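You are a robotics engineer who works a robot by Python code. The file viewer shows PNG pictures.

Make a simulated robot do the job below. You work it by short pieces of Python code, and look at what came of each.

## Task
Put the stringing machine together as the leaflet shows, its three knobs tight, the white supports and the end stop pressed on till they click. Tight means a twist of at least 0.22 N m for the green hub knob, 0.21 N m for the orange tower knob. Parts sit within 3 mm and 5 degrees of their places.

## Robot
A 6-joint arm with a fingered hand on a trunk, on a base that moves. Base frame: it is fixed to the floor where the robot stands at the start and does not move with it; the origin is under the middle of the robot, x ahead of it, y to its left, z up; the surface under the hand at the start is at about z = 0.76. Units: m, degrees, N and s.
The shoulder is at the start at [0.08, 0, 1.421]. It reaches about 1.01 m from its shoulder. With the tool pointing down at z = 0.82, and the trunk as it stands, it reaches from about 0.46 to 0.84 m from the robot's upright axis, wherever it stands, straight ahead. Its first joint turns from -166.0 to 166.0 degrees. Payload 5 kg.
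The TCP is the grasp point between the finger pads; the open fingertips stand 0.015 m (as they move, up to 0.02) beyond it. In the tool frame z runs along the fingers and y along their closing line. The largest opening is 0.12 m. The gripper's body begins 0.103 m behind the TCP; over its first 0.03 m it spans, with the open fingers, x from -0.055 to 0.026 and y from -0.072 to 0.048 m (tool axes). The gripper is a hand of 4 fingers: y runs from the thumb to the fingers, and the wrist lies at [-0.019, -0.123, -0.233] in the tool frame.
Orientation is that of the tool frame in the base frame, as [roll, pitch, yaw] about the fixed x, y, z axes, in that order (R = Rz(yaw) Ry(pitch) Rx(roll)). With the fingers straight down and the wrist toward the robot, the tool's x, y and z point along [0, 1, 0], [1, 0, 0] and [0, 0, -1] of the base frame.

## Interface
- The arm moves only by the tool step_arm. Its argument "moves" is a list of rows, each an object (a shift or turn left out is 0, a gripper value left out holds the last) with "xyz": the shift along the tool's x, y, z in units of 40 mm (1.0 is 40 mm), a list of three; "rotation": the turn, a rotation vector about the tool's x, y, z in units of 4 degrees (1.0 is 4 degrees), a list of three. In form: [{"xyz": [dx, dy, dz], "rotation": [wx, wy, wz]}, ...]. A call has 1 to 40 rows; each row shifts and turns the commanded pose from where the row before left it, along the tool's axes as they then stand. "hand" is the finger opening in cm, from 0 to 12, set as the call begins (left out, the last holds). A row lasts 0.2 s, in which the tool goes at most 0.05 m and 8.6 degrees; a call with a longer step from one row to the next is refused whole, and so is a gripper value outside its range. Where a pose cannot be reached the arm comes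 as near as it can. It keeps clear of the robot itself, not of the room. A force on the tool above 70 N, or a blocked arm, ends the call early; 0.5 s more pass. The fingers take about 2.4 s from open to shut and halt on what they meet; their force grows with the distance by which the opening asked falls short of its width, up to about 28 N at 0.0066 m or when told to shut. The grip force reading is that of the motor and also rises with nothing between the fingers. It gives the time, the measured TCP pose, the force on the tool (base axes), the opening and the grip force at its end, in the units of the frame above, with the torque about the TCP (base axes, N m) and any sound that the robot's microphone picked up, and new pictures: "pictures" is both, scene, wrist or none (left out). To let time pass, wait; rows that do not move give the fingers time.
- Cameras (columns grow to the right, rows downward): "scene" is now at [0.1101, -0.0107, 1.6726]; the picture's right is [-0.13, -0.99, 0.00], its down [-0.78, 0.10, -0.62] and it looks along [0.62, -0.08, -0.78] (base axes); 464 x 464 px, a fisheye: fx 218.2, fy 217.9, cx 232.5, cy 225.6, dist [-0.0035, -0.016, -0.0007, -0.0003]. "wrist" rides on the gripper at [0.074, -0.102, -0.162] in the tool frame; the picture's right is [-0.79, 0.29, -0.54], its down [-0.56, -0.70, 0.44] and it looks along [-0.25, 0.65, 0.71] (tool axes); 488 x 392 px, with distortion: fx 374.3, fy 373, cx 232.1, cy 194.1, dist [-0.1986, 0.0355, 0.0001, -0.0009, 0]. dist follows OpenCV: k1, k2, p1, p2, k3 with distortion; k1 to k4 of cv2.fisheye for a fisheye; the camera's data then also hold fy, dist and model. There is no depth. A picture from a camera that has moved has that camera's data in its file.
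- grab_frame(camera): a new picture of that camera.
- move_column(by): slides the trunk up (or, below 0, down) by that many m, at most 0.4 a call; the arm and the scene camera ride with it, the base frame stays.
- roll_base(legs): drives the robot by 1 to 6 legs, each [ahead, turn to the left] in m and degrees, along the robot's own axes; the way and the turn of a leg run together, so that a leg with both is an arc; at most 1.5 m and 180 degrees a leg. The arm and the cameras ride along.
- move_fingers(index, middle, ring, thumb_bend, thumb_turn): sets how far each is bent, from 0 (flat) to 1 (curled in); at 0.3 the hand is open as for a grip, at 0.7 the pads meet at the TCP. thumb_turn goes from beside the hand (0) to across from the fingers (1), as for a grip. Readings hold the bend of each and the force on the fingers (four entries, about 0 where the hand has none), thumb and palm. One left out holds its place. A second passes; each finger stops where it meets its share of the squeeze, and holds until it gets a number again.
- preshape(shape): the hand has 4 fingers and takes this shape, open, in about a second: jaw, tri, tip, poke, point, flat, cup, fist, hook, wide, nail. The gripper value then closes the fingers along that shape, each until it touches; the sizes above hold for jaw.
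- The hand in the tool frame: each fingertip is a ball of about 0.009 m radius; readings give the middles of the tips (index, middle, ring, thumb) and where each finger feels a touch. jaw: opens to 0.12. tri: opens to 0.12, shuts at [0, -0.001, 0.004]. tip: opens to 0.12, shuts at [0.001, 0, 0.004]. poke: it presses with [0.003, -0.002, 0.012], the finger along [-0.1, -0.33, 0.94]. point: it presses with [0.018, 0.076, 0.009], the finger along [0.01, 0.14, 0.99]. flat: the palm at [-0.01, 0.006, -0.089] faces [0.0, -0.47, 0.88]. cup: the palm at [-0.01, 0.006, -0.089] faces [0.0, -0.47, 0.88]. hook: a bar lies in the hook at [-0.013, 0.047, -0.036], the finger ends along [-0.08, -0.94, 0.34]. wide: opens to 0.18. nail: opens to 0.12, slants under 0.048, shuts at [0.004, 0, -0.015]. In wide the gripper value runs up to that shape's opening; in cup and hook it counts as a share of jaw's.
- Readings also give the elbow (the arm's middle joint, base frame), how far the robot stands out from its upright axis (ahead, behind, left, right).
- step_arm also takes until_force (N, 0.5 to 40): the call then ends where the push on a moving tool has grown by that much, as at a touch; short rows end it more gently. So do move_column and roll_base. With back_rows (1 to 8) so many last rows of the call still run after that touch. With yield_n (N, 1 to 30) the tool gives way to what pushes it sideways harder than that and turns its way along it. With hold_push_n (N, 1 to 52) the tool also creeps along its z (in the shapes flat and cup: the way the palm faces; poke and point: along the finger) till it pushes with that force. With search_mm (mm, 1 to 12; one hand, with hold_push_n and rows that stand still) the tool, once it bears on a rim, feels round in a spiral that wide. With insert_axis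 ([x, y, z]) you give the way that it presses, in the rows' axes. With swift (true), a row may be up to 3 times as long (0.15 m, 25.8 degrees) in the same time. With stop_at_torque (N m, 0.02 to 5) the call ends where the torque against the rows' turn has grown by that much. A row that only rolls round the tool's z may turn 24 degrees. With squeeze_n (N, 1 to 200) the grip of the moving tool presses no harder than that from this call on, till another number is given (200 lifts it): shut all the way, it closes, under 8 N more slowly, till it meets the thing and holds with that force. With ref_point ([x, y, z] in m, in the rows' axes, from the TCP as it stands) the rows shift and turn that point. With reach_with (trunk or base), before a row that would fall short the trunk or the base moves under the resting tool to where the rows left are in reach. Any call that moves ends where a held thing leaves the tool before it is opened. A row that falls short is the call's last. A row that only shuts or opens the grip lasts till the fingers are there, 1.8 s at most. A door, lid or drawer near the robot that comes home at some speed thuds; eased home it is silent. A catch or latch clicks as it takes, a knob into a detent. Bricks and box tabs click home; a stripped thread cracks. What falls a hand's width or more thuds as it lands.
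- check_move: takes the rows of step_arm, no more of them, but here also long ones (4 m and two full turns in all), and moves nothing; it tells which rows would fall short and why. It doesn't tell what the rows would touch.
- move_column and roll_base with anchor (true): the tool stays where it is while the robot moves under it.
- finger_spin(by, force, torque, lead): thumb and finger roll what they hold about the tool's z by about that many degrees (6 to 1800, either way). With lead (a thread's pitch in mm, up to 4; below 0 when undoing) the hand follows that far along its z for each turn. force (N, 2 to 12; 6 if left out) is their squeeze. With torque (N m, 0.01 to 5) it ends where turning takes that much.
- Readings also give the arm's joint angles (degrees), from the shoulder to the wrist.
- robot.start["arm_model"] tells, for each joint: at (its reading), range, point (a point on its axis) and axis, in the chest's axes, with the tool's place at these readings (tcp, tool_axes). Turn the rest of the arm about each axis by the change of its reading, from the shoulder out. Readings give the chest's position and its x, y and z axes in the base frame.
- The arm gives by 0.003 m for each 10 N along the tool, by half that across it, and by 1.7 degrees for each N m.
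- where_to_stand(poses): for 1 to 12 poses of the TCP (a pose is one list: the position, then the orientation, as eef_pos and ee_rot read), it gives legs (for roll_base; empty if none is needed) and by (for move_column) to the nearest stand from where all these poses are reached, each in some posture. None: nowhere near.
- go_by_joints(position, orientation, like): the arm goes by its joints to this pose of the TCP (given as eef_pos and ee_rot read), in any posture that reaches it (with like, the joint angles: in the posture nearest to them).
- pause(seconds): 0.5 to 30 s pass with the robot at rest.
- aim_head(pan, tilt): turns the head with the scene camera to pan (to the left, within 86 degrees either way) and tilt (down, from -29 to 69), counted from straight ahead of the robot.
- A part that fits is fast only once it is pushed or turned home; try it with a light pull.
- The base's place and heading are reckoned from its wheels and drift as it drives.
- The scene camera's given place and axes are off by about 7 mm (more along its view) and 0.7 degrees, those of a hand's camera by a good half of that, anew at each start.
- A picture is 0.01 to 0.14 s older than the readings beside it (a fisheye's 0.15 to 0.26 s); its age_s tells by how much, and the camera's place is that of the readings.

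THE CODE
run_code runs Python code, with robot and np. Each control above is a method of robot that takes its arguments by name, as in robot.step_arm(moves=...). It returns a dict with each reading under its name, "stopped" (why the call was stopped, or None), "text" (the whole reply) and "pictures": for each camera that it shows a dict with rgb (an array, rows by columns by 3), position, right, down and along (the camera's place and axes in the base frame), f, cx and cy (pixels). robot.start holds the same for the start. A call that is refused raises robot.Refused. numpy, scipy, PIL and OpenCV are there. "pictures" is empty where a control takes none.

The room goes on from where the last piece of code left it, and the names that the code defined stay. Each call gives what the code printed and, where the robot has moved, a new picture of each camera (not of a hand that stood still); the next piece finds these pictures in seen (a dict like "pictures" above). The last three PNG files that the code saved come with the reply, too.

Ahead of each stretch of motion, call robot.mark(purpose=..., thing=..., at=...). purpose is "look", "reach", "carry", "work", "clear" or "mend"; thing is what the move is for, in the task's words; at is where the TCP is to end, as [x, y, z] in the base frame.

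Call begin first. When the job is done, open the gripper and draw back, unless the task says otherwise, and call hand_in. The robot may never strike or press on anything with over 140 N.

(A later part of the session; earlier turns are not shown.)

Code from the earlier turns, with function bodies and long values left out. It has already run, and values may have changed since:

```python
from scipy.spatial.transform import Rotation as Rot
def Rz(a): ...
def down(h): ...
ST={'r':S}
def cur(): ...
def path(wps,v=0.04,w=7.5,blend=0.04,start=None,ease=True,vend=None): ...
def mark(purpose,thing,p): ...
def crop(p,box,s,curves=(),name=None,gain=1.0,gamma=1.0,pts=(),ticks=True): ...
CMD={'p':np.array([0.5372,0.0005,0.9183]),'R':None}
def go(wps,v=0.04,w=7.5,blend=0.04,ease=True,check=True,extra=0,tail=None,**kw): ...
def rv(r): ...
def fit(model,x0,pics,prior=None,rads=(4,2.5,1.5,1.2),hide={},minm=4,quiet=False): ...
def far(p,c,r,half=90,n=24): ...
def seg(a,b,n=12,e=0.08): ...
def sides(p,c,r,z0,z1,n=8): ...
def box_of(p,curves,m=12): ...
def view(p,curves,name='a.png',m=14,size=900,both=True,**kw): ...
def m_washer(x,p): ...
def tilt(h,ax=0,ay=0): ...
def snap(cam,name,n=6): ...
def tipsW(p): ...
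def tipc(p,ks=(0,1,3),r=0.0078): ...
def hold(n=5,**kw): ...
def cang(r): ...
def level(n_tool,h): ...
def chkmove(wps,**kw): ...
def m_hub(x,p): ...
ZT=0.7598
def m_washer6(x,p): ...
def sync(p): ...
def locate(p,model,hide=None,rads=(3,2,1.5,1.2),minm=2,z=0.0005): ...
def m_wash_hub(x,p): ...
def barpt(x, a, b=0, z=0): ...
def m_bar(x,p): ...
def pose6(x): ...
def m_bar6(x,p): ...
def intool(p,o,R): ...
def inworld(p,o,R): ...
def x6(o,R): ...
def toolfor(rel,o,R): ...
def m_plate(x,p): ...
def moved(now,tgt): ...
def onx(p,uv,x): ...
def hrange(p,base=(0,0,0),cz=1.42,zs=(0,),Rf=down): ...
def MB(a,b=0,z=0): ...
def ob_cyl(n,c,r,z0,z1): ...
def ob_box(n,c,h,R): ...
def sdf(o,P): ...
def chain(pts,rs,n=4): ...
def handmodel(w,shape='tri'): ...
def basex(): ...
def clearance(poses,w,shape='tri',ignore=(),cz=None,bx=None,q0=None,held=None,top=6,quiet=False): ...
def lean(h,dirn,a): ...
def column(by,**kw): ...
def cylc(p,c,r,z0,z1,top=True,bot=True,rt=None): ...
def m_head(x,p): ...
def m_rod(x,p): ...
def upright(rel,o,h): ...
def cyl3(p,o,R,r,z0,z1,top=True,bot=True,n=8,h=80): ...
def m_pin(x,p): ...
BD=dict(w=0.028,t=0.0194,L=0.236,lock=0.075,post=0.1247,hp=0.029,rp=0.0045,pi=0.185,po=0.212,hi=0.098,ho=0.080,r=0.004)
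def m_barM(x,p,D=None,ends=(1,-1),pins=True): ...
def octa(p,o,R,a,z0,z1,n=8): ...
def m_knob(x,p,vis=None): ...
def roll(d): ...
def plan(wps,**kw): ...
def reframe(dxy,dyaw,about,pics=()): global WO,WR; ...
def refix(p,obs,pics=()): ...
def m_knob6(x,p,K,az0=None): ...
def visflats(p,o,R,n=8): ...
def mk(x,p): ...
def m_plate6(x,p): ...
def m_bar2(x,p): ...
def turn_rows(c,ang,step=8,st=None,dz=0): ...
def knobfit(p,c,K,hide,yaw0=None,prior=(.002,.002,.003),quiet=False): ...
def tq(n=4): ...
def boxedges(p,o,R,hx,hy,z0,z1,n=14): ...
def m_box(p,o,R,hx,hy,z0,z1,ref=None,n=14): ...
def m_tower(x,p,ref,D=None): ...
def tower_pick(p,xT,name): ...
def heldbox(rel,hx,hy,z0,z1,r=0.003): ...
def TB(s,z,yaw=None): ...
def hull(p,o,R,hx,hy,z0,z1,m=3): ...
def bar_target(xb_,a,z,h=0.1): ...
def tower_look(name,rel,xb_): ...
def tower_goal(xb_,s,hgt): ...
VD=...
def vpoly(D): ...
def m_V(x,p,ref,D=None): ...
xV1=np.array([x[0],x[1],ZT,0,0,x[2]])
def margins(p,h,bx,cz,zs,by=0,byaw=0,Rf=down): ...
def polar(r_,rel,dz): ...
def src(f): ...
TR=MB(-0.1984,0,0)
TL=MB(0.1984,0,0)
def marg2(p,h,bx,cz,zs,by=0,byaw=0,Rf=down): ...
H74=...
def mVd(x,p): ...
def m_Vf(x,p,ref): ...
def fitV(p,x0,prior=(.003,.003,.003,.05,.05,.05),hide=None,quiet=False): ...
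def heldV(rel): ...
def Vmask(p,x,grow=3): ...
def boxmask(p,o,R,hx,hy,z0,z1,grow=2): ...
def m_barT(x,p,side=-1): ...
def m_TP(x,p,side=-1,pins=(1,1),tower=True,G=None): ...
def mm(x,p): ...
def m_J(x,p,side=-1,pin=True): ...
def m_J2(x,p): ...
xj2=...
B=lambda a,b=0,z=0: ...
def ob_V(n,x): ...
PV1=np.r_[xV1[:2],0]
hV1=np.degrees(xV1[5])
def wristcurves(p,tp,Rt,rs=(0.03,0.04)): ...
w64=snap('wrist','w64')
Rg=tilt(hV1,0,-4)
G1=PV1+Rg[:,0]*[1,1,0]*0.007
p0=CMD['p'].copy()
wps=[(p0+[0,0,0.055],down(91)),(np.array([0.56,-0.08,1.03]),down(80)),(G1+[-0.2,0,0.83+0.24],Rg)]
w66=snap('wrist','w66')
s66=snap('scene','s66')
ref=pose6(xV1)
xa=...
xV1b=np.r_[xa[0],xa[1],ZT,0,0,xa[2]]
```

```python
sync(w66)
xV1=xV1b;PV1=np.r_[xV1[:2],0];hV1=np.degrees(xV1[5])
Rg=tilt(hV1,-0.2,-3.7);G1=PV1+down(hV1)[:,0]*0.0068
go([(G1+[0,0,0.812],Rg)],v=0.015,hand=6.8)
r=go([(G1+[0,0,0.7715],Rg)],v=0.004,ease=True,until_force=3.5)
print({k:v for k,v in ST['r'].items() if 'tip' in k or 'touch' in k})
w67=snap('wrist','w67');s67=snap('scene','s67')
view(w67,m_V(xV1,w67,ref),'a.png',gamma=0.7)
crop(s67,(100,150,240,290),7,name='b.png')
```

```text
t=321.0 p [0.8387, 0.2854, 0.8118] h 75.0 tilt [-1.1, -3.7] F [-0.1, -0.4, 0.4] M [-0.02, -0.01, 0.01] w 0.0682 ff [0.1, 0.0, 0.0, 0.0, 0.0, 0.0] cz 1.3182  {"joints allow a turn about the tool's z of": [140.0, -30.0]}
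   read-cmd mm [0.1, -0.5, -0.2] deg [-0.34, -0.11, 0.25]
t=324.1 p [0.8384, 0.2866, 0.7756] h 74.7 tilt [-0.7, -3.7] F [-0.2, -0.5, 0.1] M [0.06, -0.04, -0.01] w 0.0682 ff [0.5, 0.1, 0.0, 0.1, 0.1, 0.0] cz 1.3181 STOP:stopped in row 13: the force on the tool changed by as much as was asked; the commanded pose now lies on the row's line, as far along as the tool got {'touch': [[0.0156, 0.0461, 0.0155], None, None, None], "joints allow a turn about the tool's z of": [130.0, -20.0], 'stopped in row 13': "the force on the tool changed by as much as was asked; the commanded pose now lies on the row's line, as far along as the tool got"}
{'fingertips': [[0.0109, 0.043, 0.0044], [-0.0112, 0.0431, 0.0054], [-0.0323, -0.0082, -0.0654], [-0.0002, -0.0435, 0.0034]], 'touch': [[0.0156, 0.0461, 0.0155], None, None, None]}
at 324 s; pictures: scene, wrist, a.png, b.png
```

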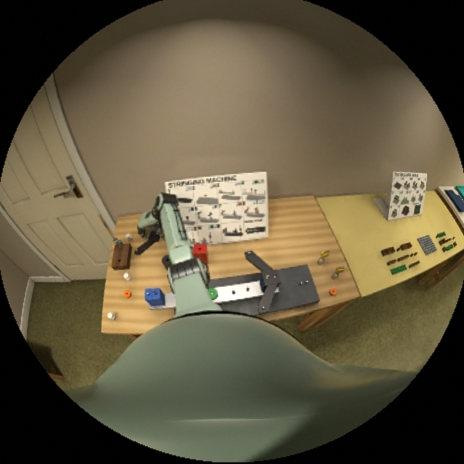

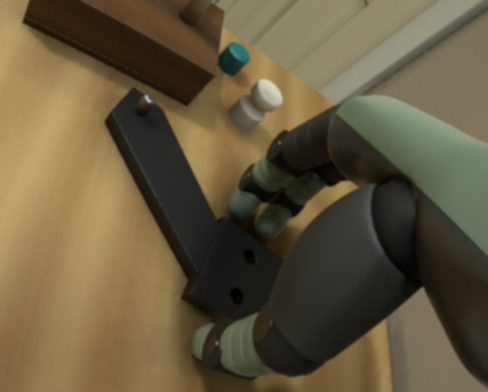

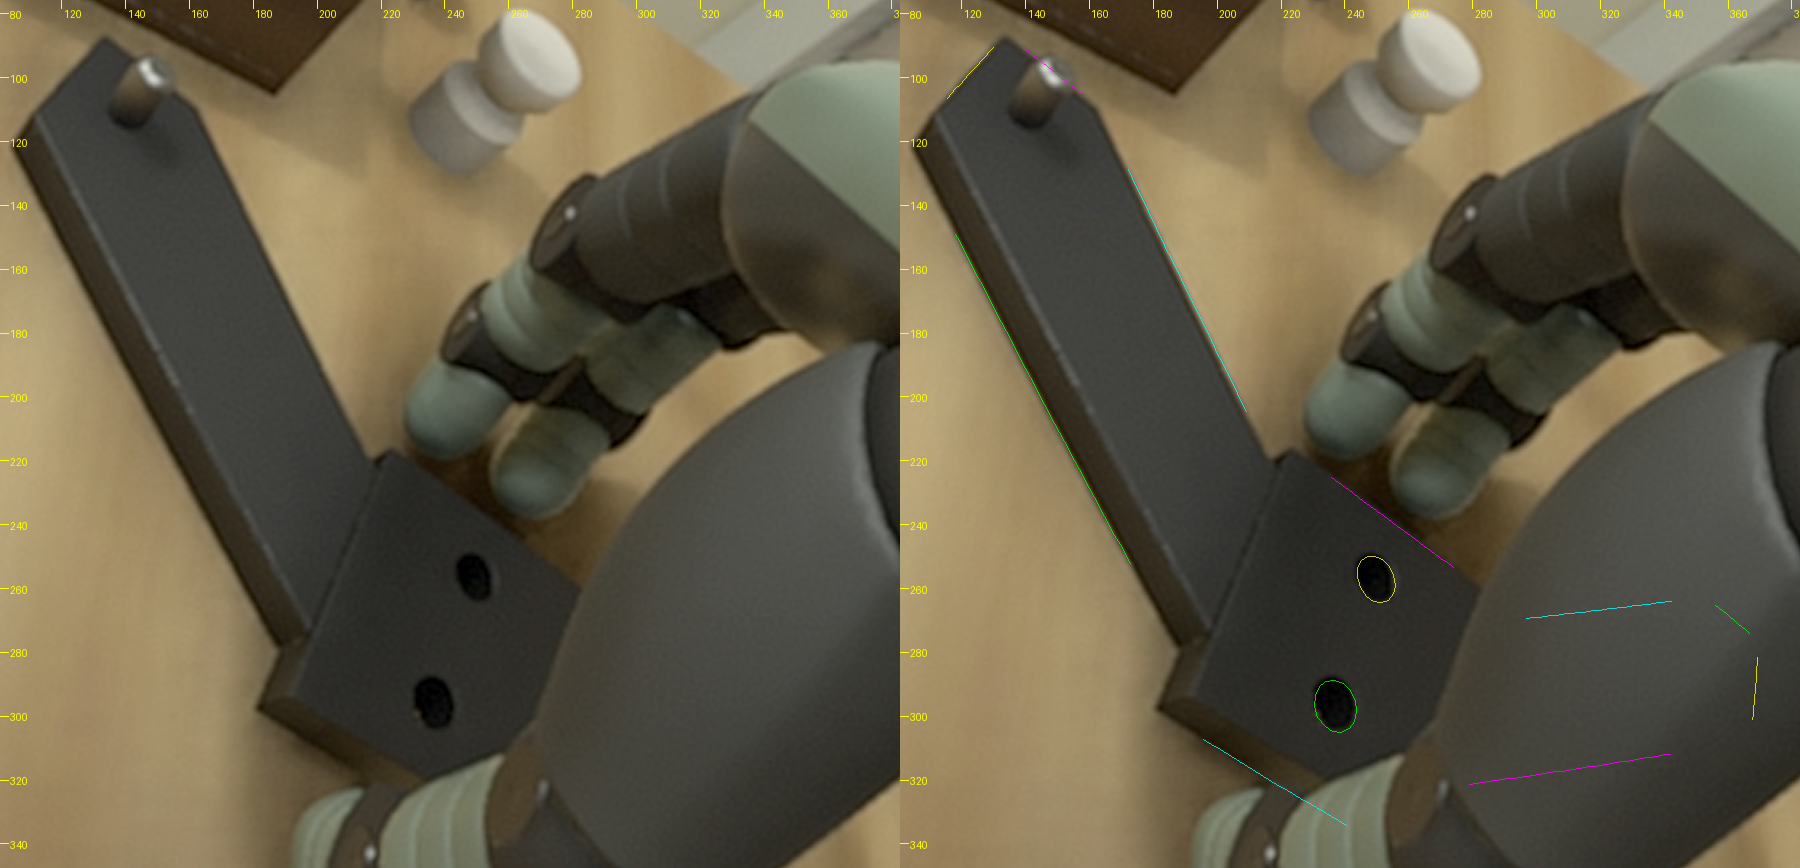

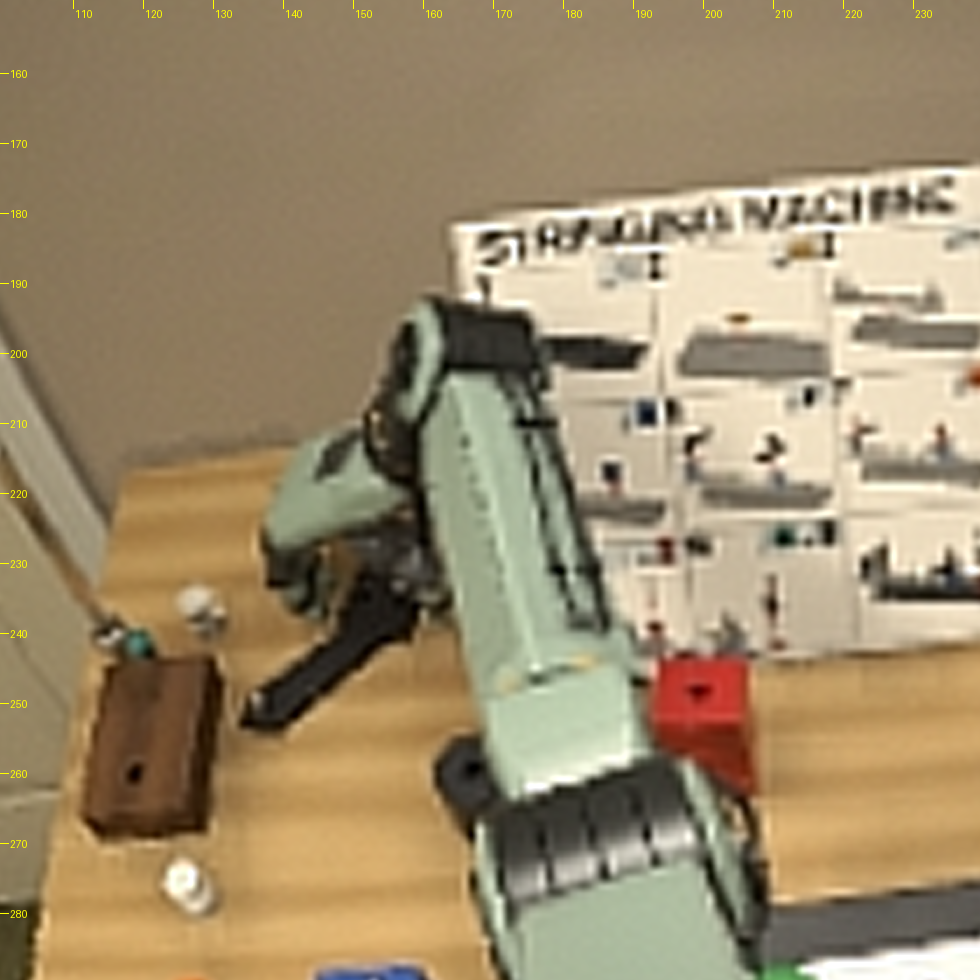

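```python
sync(w67)
p,R=cur()
r=go([(np.r_[G1[:2],p[2]-0.0019],tilt(hV1,-0.2,-3.5))],v=0.003,ease=False,extra=1)
r=hold(6,hand=0,squeeze_n=20)
tch=ST['r']['touch'];print(ST['r']['fingertips'])
w68=snap('wrist','w68')
xg=fitV(w68,xV1,prior=(.003,.003,.0003,.002,.002,.05));relV0=intool(w68,*pose6(xg));print(relV0[0].round(4),np.degrees(Rot.from_matrix(relV0[1]).as_euler('xyz')).round(1))
assert all(tch[i] is not None for i in(0,1,3)) and ST['r']['gripper opening']>0.045 if 'gripper opening' in ST['r'] else all(tch[i] is not None for i in(0,1,3))
mark('carry','black V-arm (left)',TL+[0,0,0.927])
r=column(0.025)
w69=snap('wrist','w69')
x0=x6(*inworld(w69,*relV0));xg=fitV(w69,x0);relV=intool(w69,*pose6(xg));print(relV[0].round(4),np.degrees(Rot.from_matrix(relV[1]).as_euler('xyz')).round(1))
view(w69,m_V(x0,w69,pose6(x0)),'a.png',gamma=0.7)
```

```text
t=324.6 p [0.8383, 0.2861, 0.7752] h 74.7 tilt [-0.5, -3.3] F [0.9, 0.0, 1.5] M [0.12, -0.02, -0.01] w 0.0683 ff [1.7, 0.0, 0.0, 0.0, 0.2, 0.0] cz 1.3182  {'touch': [[0.0162, 0.0465, 0.0153], None, None, None], "joints allow a turn about the tool's z of": [130.0, -20.0]}
   read-cmd mm [-0.2, 0.2, 1.5] deg [0.25, 0.14, -0.02]
t=326.3 p [0.8384, 0.286, 0.7756] h 74.7 tilt [-0.5, -3.2] F [-0.5, 0.7, 3.0] M [0.04, 0.05, -0.01] w 0.0482 ff [12.0, 8.7, 0.0, 0.0, 18.8, 0.1] cz 1.3182  {'mean force': [0.58, 0.81, 2.8], 'touch': [[0.013, 0.0297, 0.0065], [-0.0114, 0.0281, 0.0045], None, [0.0004, -0.0273, 0.0046]], "joints allow a turn about the tool's z of": [130.0, -20.0]}
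[[0.0122, 0.0341, 0.0052], [-0.0112, 0.0343, 0.004], [-0.0326, -0.008, -0.0705], [0.0, -0.0332, 0.0033]]
fit [0.8445, 0.2847, 0.7595, -0.0009, -0.001, 1.3017] sd(e-3) [0.11, 0.13, 0.17, 1.78, 1.77, 1.63] n 118 med px 0.06
[-0.0054  0.0005  0.0161] [-176.8   -0.4   90.1]
t=327.3 p [0.8388, 0.2855, 0.7982] h 74.7 tilt [-0.8, -3.1] F [-0.0, 0.1, -3.1] M [-0.07, 0.05, -0.04] w 0.0481 ff [10.1, 8.8, 0.1, 0.0, 19.0, 0.0] cz 1.3443  {'touch': [[0.0126, 0.0268, 0.0055], [-0.0112, 0.0271, 0.0048], None, [-0.0006, -0.0269, 0.0029]]}
   read-cmd mm [0.3, -0.5, -1.0]
fit [0.8453, 0.2847, 0.7819, 0.0466, -0.0004, 1.3158] sd(e-3) [0.48, 0.45, 0.73, 10.39, 7.51, 7.78] n 107 med px 0.10
[-0.0055  0.0007  0.017 ] [-176.1    2.5   89.4]
at 327 s; pictures: scene, wrist, a.png
```

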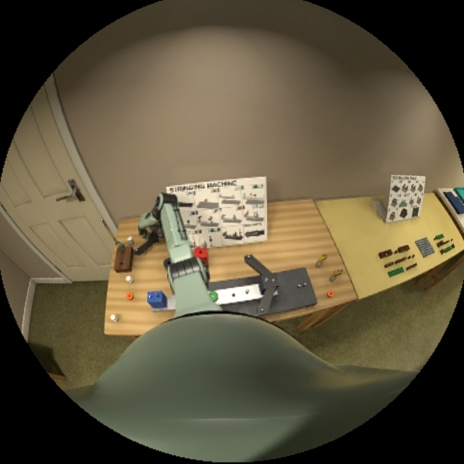

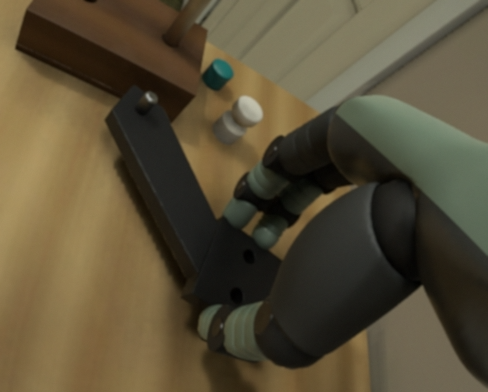

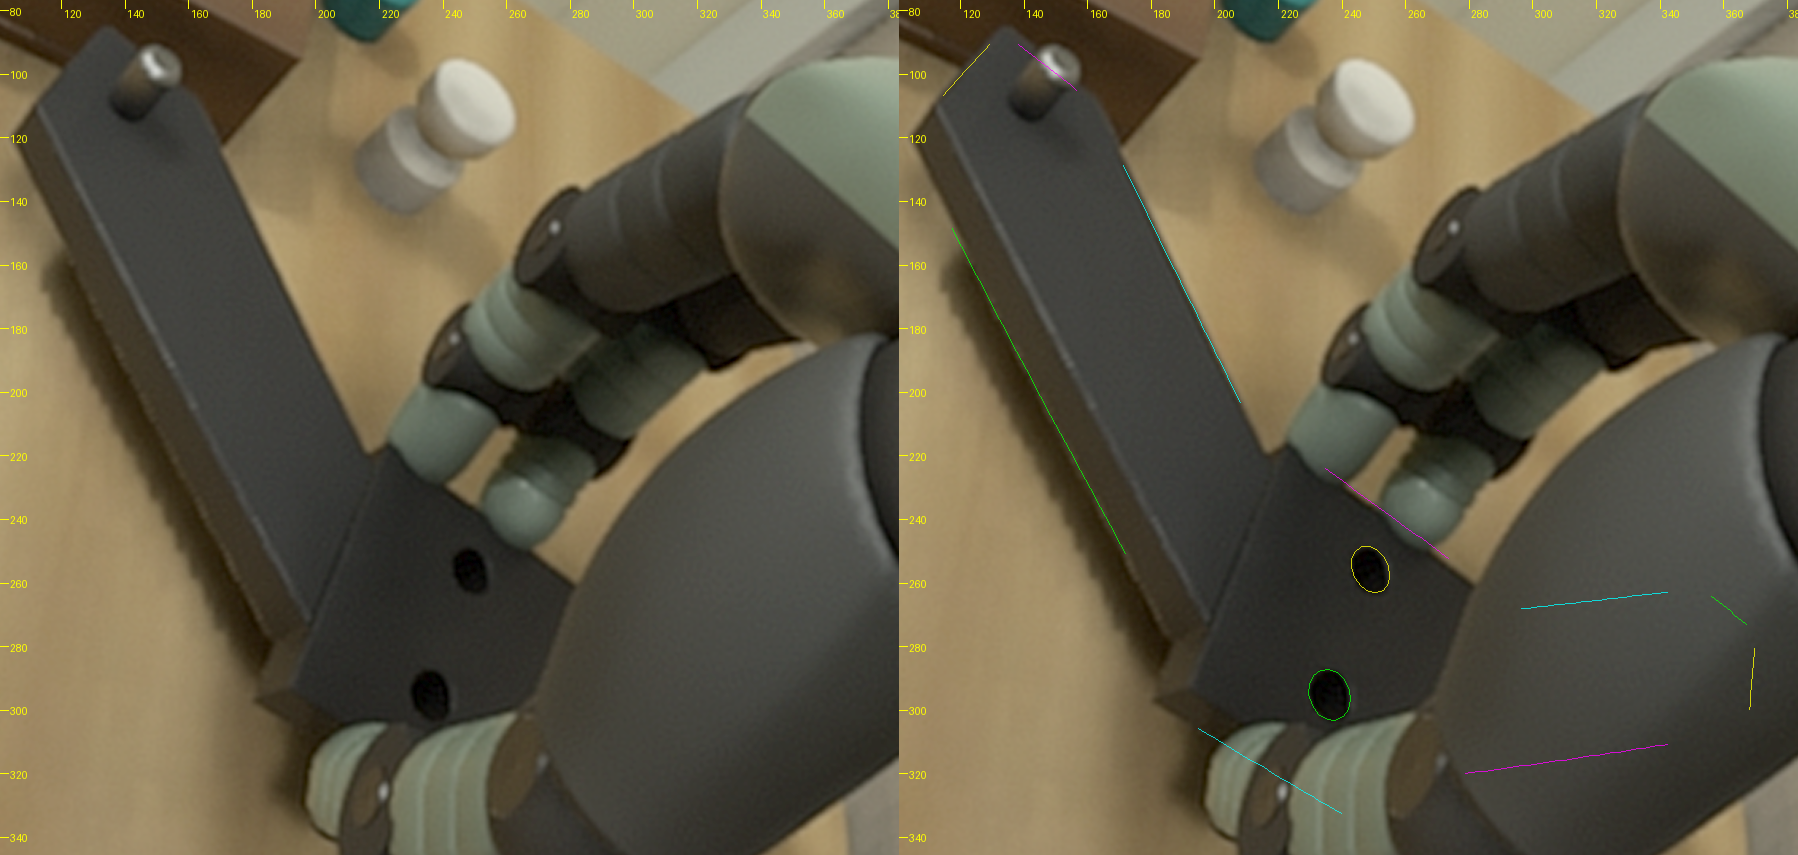

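```python
p0=CMD['p']+[-0.215,0,0.21]
pt,Rt=toolfor(relV0,TL+[0,0,0.958],Rz(-88.2))
wps=[(np.array([0.57,0.255,0.995]),tilt(-5,0,-3.3)),(pt,Rt)]
poses=path(wps,0.03,7.0,0.06,start=(p0,CMD['R']))
q,err,best=clearance(poses,0.05,cz=1.554,bx=-0.10,held=heldV(relV0));print(len(poses))
assert err<1e-3 and min(v[0] for v in best.values())>0.008
column(0.21)
roll(-0.213)
go(wps,v=0.03,w=7.0,blend=0.06)
w70=snap('wrist','w70');s70=snap('scene','s70')
x0=x6(*inworld(w70,*relV0))
view(w70,m_V(x0,w70,pose6(x0))+m_barM(xj2[:6],w70,ends=(1,)),'a.png',gamma=0.7)
```

```text
ik err 0.0000 elbow x 0.25 q [-34.0, 38.0, 51.0, -31.0, -110.0, 116.0] min margin 5 step 9 | pin_iL-HELD 18mm@25, pin_oL-HELD 36mm@25, towerL-HELD 47mm@25, postL-HELD 96mm@20, redpin-HELD 107mm@19, rod-HELD 113mm@0
26
t=330.4 p [0.839, 0.2857, 1.0074] h 74.7 tilt [-0.8, -3.1] F [-0.9, -0.7, -3.8] M [-0.05, 0.04, -0.03] w 0.0481 ff [10.1, 8.8, 0.0, 0.0, 19.0, 0.0] cz 1.554  {'touch': [[0.0128, 0.0266, 0.0045], [-0.0108, 0.0265, 0.0053], None, [0.0002, -0.0265, 0.0027]]}
   read-cmd mm [0.4, -0.1, -1.5]
t=332.8 p [0.6205, 0.2858, 1.0085] h 74.9 tilt [-0.8, -3.2] F [0.4, 0.2, -4.0] M [-0.08, 0.0, 0.0] w 0.0481 ff [10.0, 8.9, 0.0, 0.1, 19.0, 0.1] cz 1.5541  {'touch': [[0.0118, 0.0272, 0.0054], [-0.0112, 0.027, 0.0049], None, [0.0008, -0.0274, 0.0022]]}
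base [-1.0140e-01 -1.4000e-03  1.5541e+00] [0.2116, 0.3652, -26.3]
t=338.5 p [0.4992, 0.2243, 0.9749] h -88.1 tilt [-0.3, 3.3] F [-0.7, -0.2, -3.3] M [0.05, -0.02, 0.0] w 0.0481 ff [10.0, 8.2, 0.0, 0.1, 18.7, 0.1] cz 1.553  {'touch': [[0.0122, 0.0271, 0.0045], [-0.0112, 0.0275, 0.0056], None, [0.0, -0.0269, 0.0042]], "joints allow a turn about the tool's z of": [20.0, -230.0]}
   read-cmd mm [-1.9, 1.5, 1.1] deg [0.18, 0.14, -0.0]
at 338 s; pictures: scene, wrist, a.png
```

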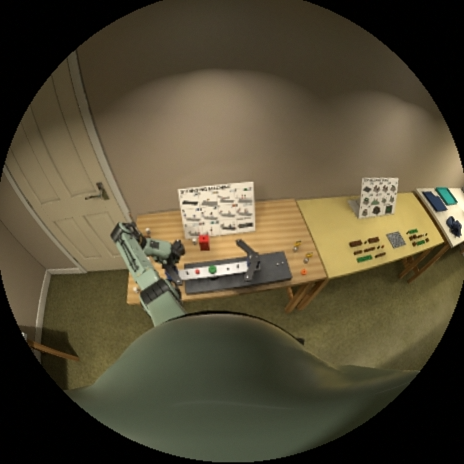

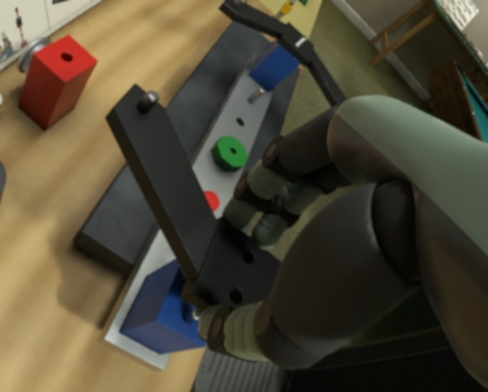

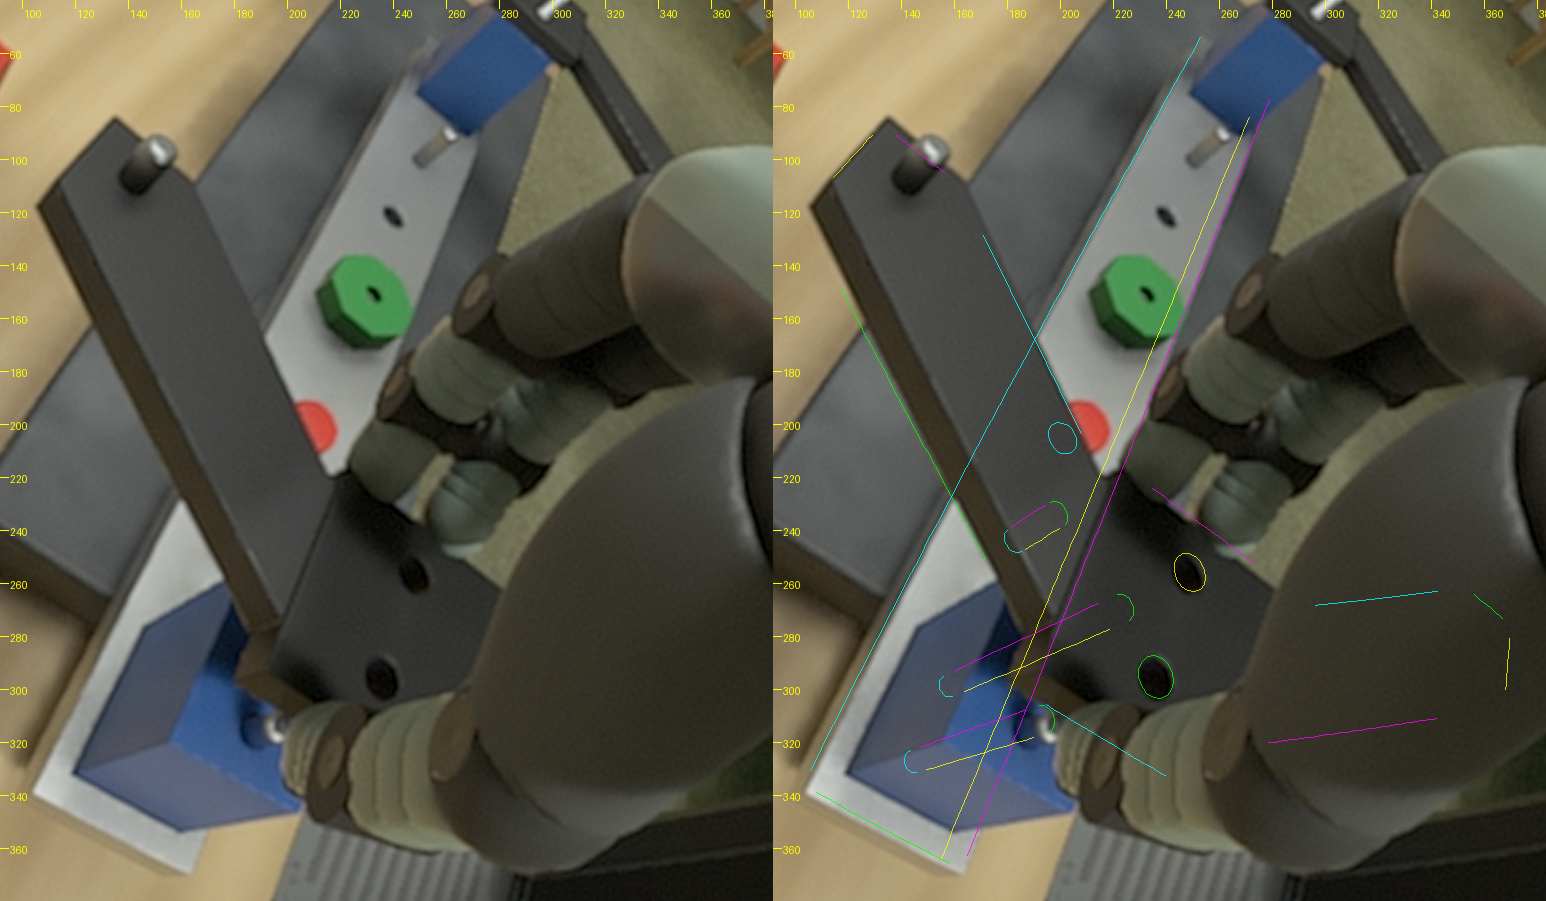

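```python
HV2=[(196,392),(196,320),(208,303),(240,298),(266,296),(280,258),(262,253),(250,243),(220,220),(222,200),(236,165),(270,130),(335,100),(360,92),(395,97),(488,145),(488,392)]
def m_V2(x,p,ref):
    out=m_V(x,p,ref);o,R=pose6(x);D=VD
    out.append(seg(o+R@[D['so'],D['hw'],D['T']],o+R@[D['s2'],D['t2'],D['T']],30,0.1))
    return out
def fitV2(p,x0,prior=(.002,.002,.001,.02,.03,.03),hide=None):
    ref=pose6(x0)
    return fit(lambda x,q:m_V2(x,q,ref),x0,[p],prior=prior,hide={p['name']:hide or [HV2]},rads=(3,2,1.5,1.2),minm=1.5)
xV=fitV2(w70,x0);relV=intool(w70,*pose6(xV));print(relV[0].round(4),np.degrees(Rot.from_matrix(relV[1]).as_euler('xyz')).round(1),np.degrees(xV[3:]).round(2))
o,R=pose6(xj2[:6]);REFJ=(o+R@[0,0.1984,BD['t']],R)
def m_JL(x,p):
    out=m_J(x,p,side=1);i=np.arange(90)
    out[1]=out[1][((i>87)|(i<58))&(i>10)];out[0]=out[0][i>6]
    return out
hide={'w70':[HV2]+Vmask(w70,xV,2)+[boxmask(w70,o+R@[0,-0.1984,BD['t']],R,0.0197,0.0269,0,0.069)]}
xjL=fit(m_JL,np.r_[xj2[:6],0,0,0,0.0802],[w70],prior=[.003,.003,.001,.004,.006,.015,.0005,.0005,.02,.0005],hide=hide,rads=(4,3,2,1.5,1.2),minm=1.5)
o,R=pose6(xjL[:6]);B=lambda a,b=0,z=0:o+R@[b,a,z]
print('pins',B(BD['pi'],0,BD['t']+BD['hi']).round(4),B(BD['po'],0,BD['t']+0.08).round(4),np.degrees(xjL[3:6]).round(2))
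ov,Rv=pose6(xV);print('holes',(ov+Rv@[0.0136,0,0]).round(4),(ov+Rv@[-0.0136,0,0]).round(4))
crop(w70,(95,230,265,380),6,m_JL(xjL,w70)+m_V2(xV,w70,pose6(xV)),name='a.png',gamma=0.55)
crop(w70,(95,50,300,230),5,m_JL(xjL,w70)+m_V2(xV,w70,pose6(xV)),name='b.png',gamma=0.55)
```

```text
fit [0.4947, 0.224, 0.9585, 0.0342, -0.0555, -1.5393] sd(e-3) [0.17, 0.3, 0.4, 3.79, 4.06, 4.08] n 145 med px 0.11
[-0.0046 -0.0006  0.0162] [-173.6   -2.    89.9] [  1.96  -3.18 -88.19]
fit [0.499, 0.0249, 0.8227, -0.0046, -0.0025, 0.043, 0.0004, -0.0005, -0.0033, 0.0817] sd(e-3) [0.07, 0.12, 0.18, 0.82, 1.25, 0.33, 0.08, 0.07, 2.23, 0.27] n 268 med px 0.11
pins [0.4908 0.21   0.9387] [0.4896 0.2371 0.9211] [-0.26 -0.14  2.46]
holes [0.4952 0.2104 0.9581] [0.4943 0.2376 0.959 ]
at 338 s; pictures: a.png, b.png
```

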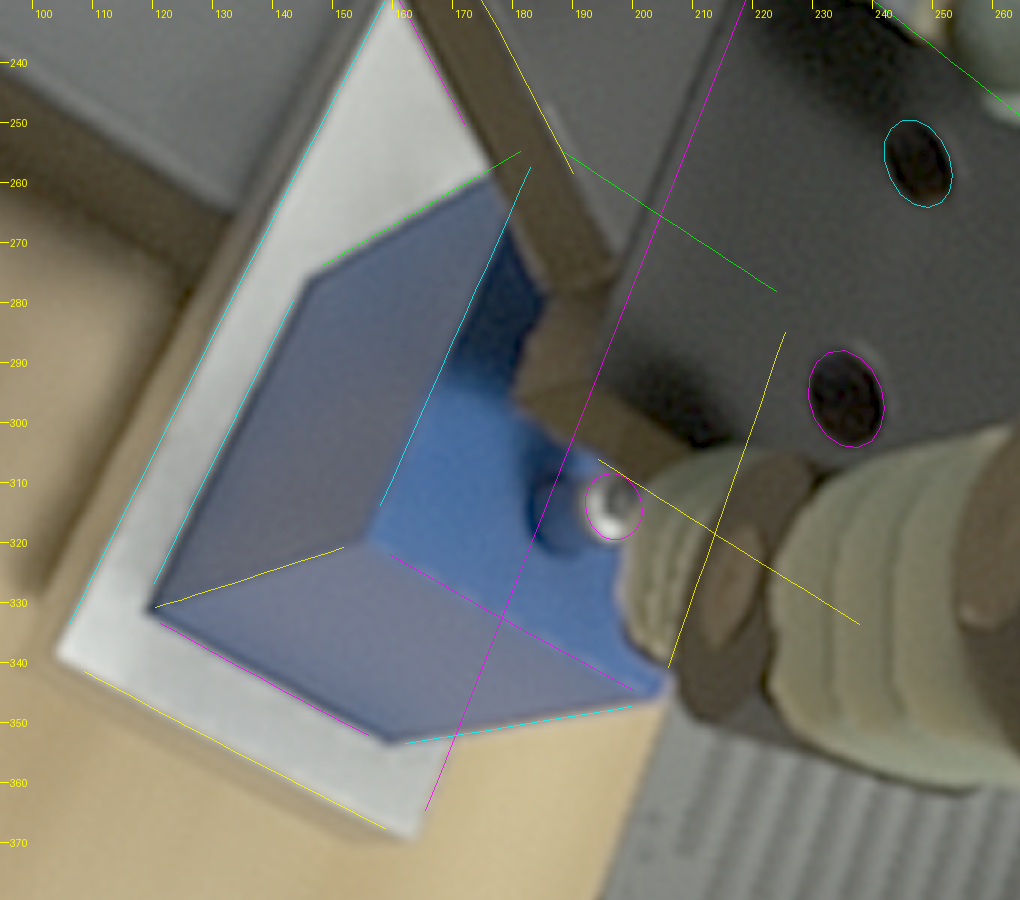

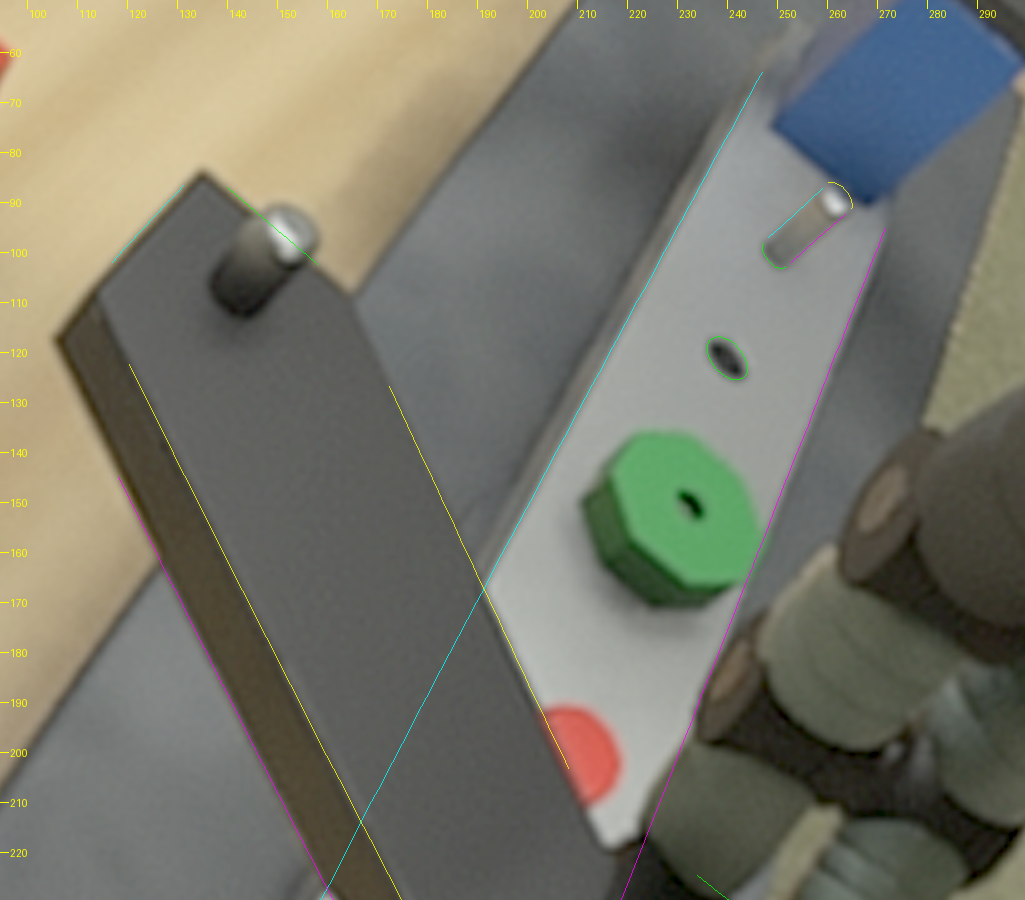

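```python
sync(w70)
now=pose6(xV);print(now[1][:,2])
cL=np.array([0.4902,0.2236,0]);n=now[1][:,2]*[0.15,0.3,1];n/=np.linalg.norm(n)
Rt=Rot.align_vectors([n],[[0,0,1]])[0].as_matrix()@Rz(-87.6)
pa,Ra=moved(now,(cL+[0,0,0.9435],Rt))
go([(pa+[0,0,0.004],Ra),(pa,Ra)],v=0.005,w=1.5,blend=0.002)
w71=snap('wrist','w71')
xV=fitV2(w71,x6(*inworld(w71,*relV)),prior=(.001,.001,.0005,.01,.02,.02));relV=intool(w71,*pose6(xV));print(np.degrees(xV[3:]).round(2))
o,R=pose6(xjL[:6]);hide={'w71':[HV2]+Vmask(w71,xV,2)+[boxmask(w71,o+R@[0,-0.1984,BD['t']],R,0.0197,0.0269,0,0.069)]}
xjL2=fit(m_JL,xjL,[w71],prior=[.002,.002,.0008,.003,.003,.006,.0001,.0001,.002,.0002],hide=hide,rads=(3,2,1.5,1.2),minm=1.5)
o,R=pose6(xjL2[:6]);B=lambda a,b=0,z=0:o+R@[b,a,z]
print('pins',B(BD['pi'],0,BD['t']+BD['hi']).round(4),B(BD['po'],0,BD['t']+0.08).round(4),np.degrees(xjL2[3:6]).round(2))
ov,Rv=pose6(xV);print('holes',(ov+Rv@[0.0136,0,0]).round(4),(ov+Rv@[-0.0136,0,0]).round(4))
crop(w71,(95,210,275,385),5.5,m_JL(xjL2,w71)+m_V2(xV,w71,pose6(xV)),name='a.png',gamma=0.55)
```

```text
[-0.0554505  -0.03421756  0.99787494]
t=340.1 p [0.4967, 0.2223, 0.9609] h -87.6 tilt [-1.9, 5.8] F [0.1, -0.0, 0.5] M [0.01, -0.0, -0.01] w 0.02 ff [0.0, 0.1, 0.0, 0.1, 0.0, 0.0] cz 1.5533 STOP:stopped in row 6: the held thing left the tool; the commanded pose is now the measured one {"joints allow a turn about the tool's z of": [10.0, -210.0], 'stopped in row 6': 'the held thing left the tool; the commanded pose is now the measured one'}
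fit [0.4901, 0.2212, 0.9452, 0.0261, -0.0304, -1.4981] sd(e-3) [0.25, 0.32, 0.4, 6.41, 6.9, 6.24] n 60 med px 0.22
[  1.49  -1.74 -85.84]
fit [0.4982, 0.0247, 0.8223, -0.0031, -0.0001, 0.0471, 0.0004, -0.0005, -0.0004, 0.0819] sd(e-3) [0.06, 0.11, 0.15, 0.68, 1.27, 0.33, 0.06, 0.06, 1.52, 0.16] n 257 med px 0.09
pins [0.4895 0.2097 0.9386] [0.4883 0.2368 0.921 ] [-0.18 -0.01  2.7 ]
holes [0.4911 0.2077 0.9449] [0.4892 0.2348 0.9455]
at 340 s; pictures: scene, wrist, a.png
```

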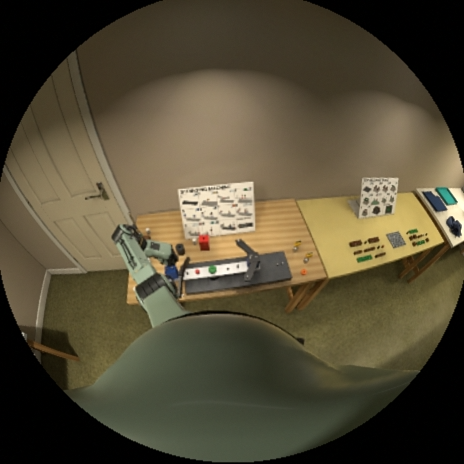

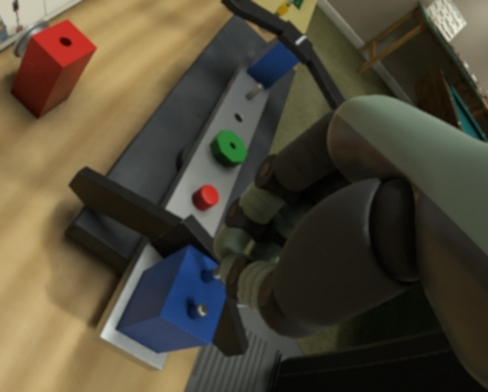

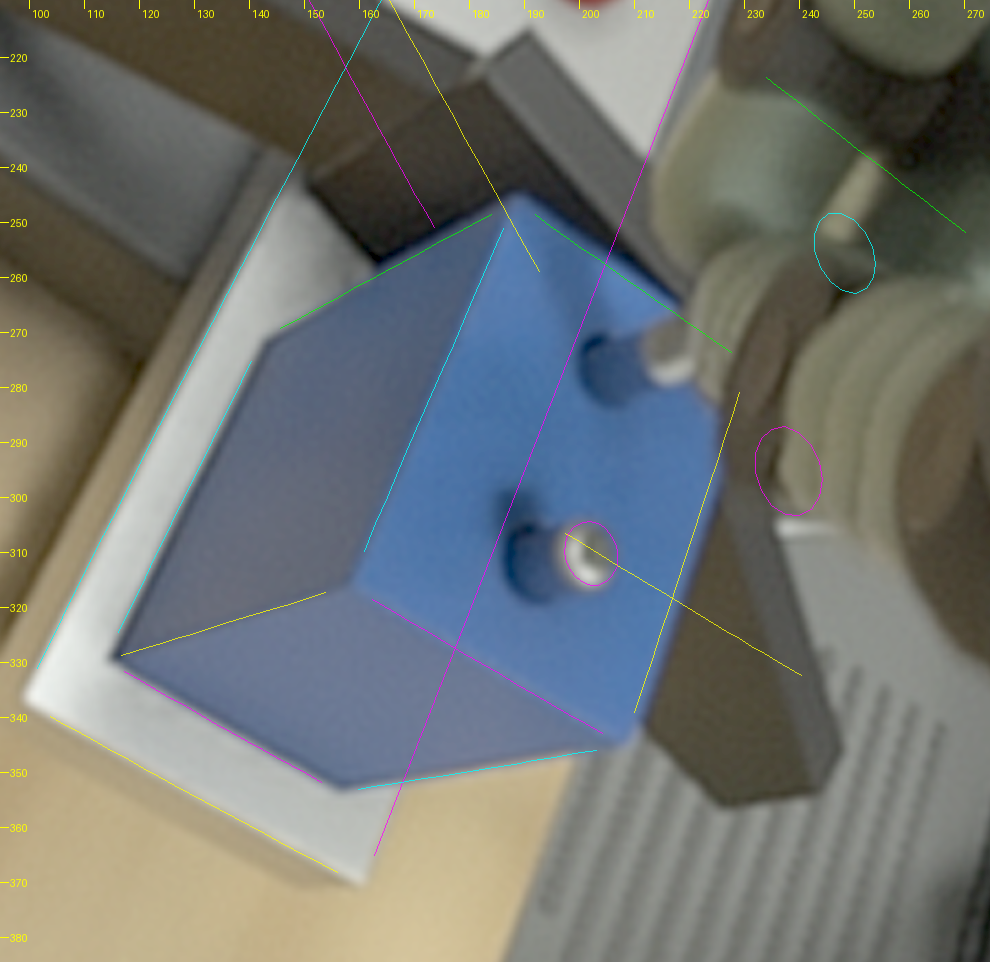

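```python
w72=snap('wrist','w72',10);s72=snap('scene','s72',10)
print(np.abs(w72['rgb'].astype(float)-w71['rgb']).mean())
crop(w72,(50,140,290,392),4.5,name='a.png',gamma=0.55)
crop(s72,(150,235,225,320),12,name='b.png',gamma=0.7)
crop(s70,(150,235,225,320),12,name='c.png',gamma=0.7)
print(ST['r']['text'])
```

```text
3.308326711832274
t: 340.1
eef_pos: [0.8454, 0.2903, 0.9609]
ee_rot: [178.3, 5.9, -24.8]
wrist_force: [0.1, -0.1, 0.5]
wrist_torque: [0.01, -0.01, -0.01]
width: 0.02
finger_force: 19.3
shape: tri
bend: [0.7, 0.7, 1.0, 0.65, 1.0]
finger forces: [0.0, 0.1, 0.0, 0.1, 0.0, 0.0]
fingertips: [[0.0104, 0.012, 0.0018], [-0.0122, 0.0132, 0.001], [-0.0327, -0.0061, -0.077], [0.0017, -0.0041, -0.0025]]
joint angles: [-33.5, 40.5, 0.0, 42.8, -30.9, -107.7, 116.8]
elbow: [0.5724, 0.3655, 1.2697]
joints allow a turn about the tool's z of: [10.0, -210.0]
trunk travel left (down, up): [-0.833, 0.007]
robot x, y, heading: [0.2117, 0.3651, -26.3]
stands out: [0.707, 0.296, 0.411, 0.338]
chest position: [0.2096, 0.3639, 1.5533]
chest axes: [[0.896, -0.4441, 0.0002], [0.4441, 0.896, 0.0002], [-0.0003, -0.0001, 1.0]]
head pan, tilt: [-7.6, 51.5]
stopped in row 6: the held thing left the tool; the commanded pose is now the measured one
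at 341 s; pictures: a.png, b.png, c.png
```

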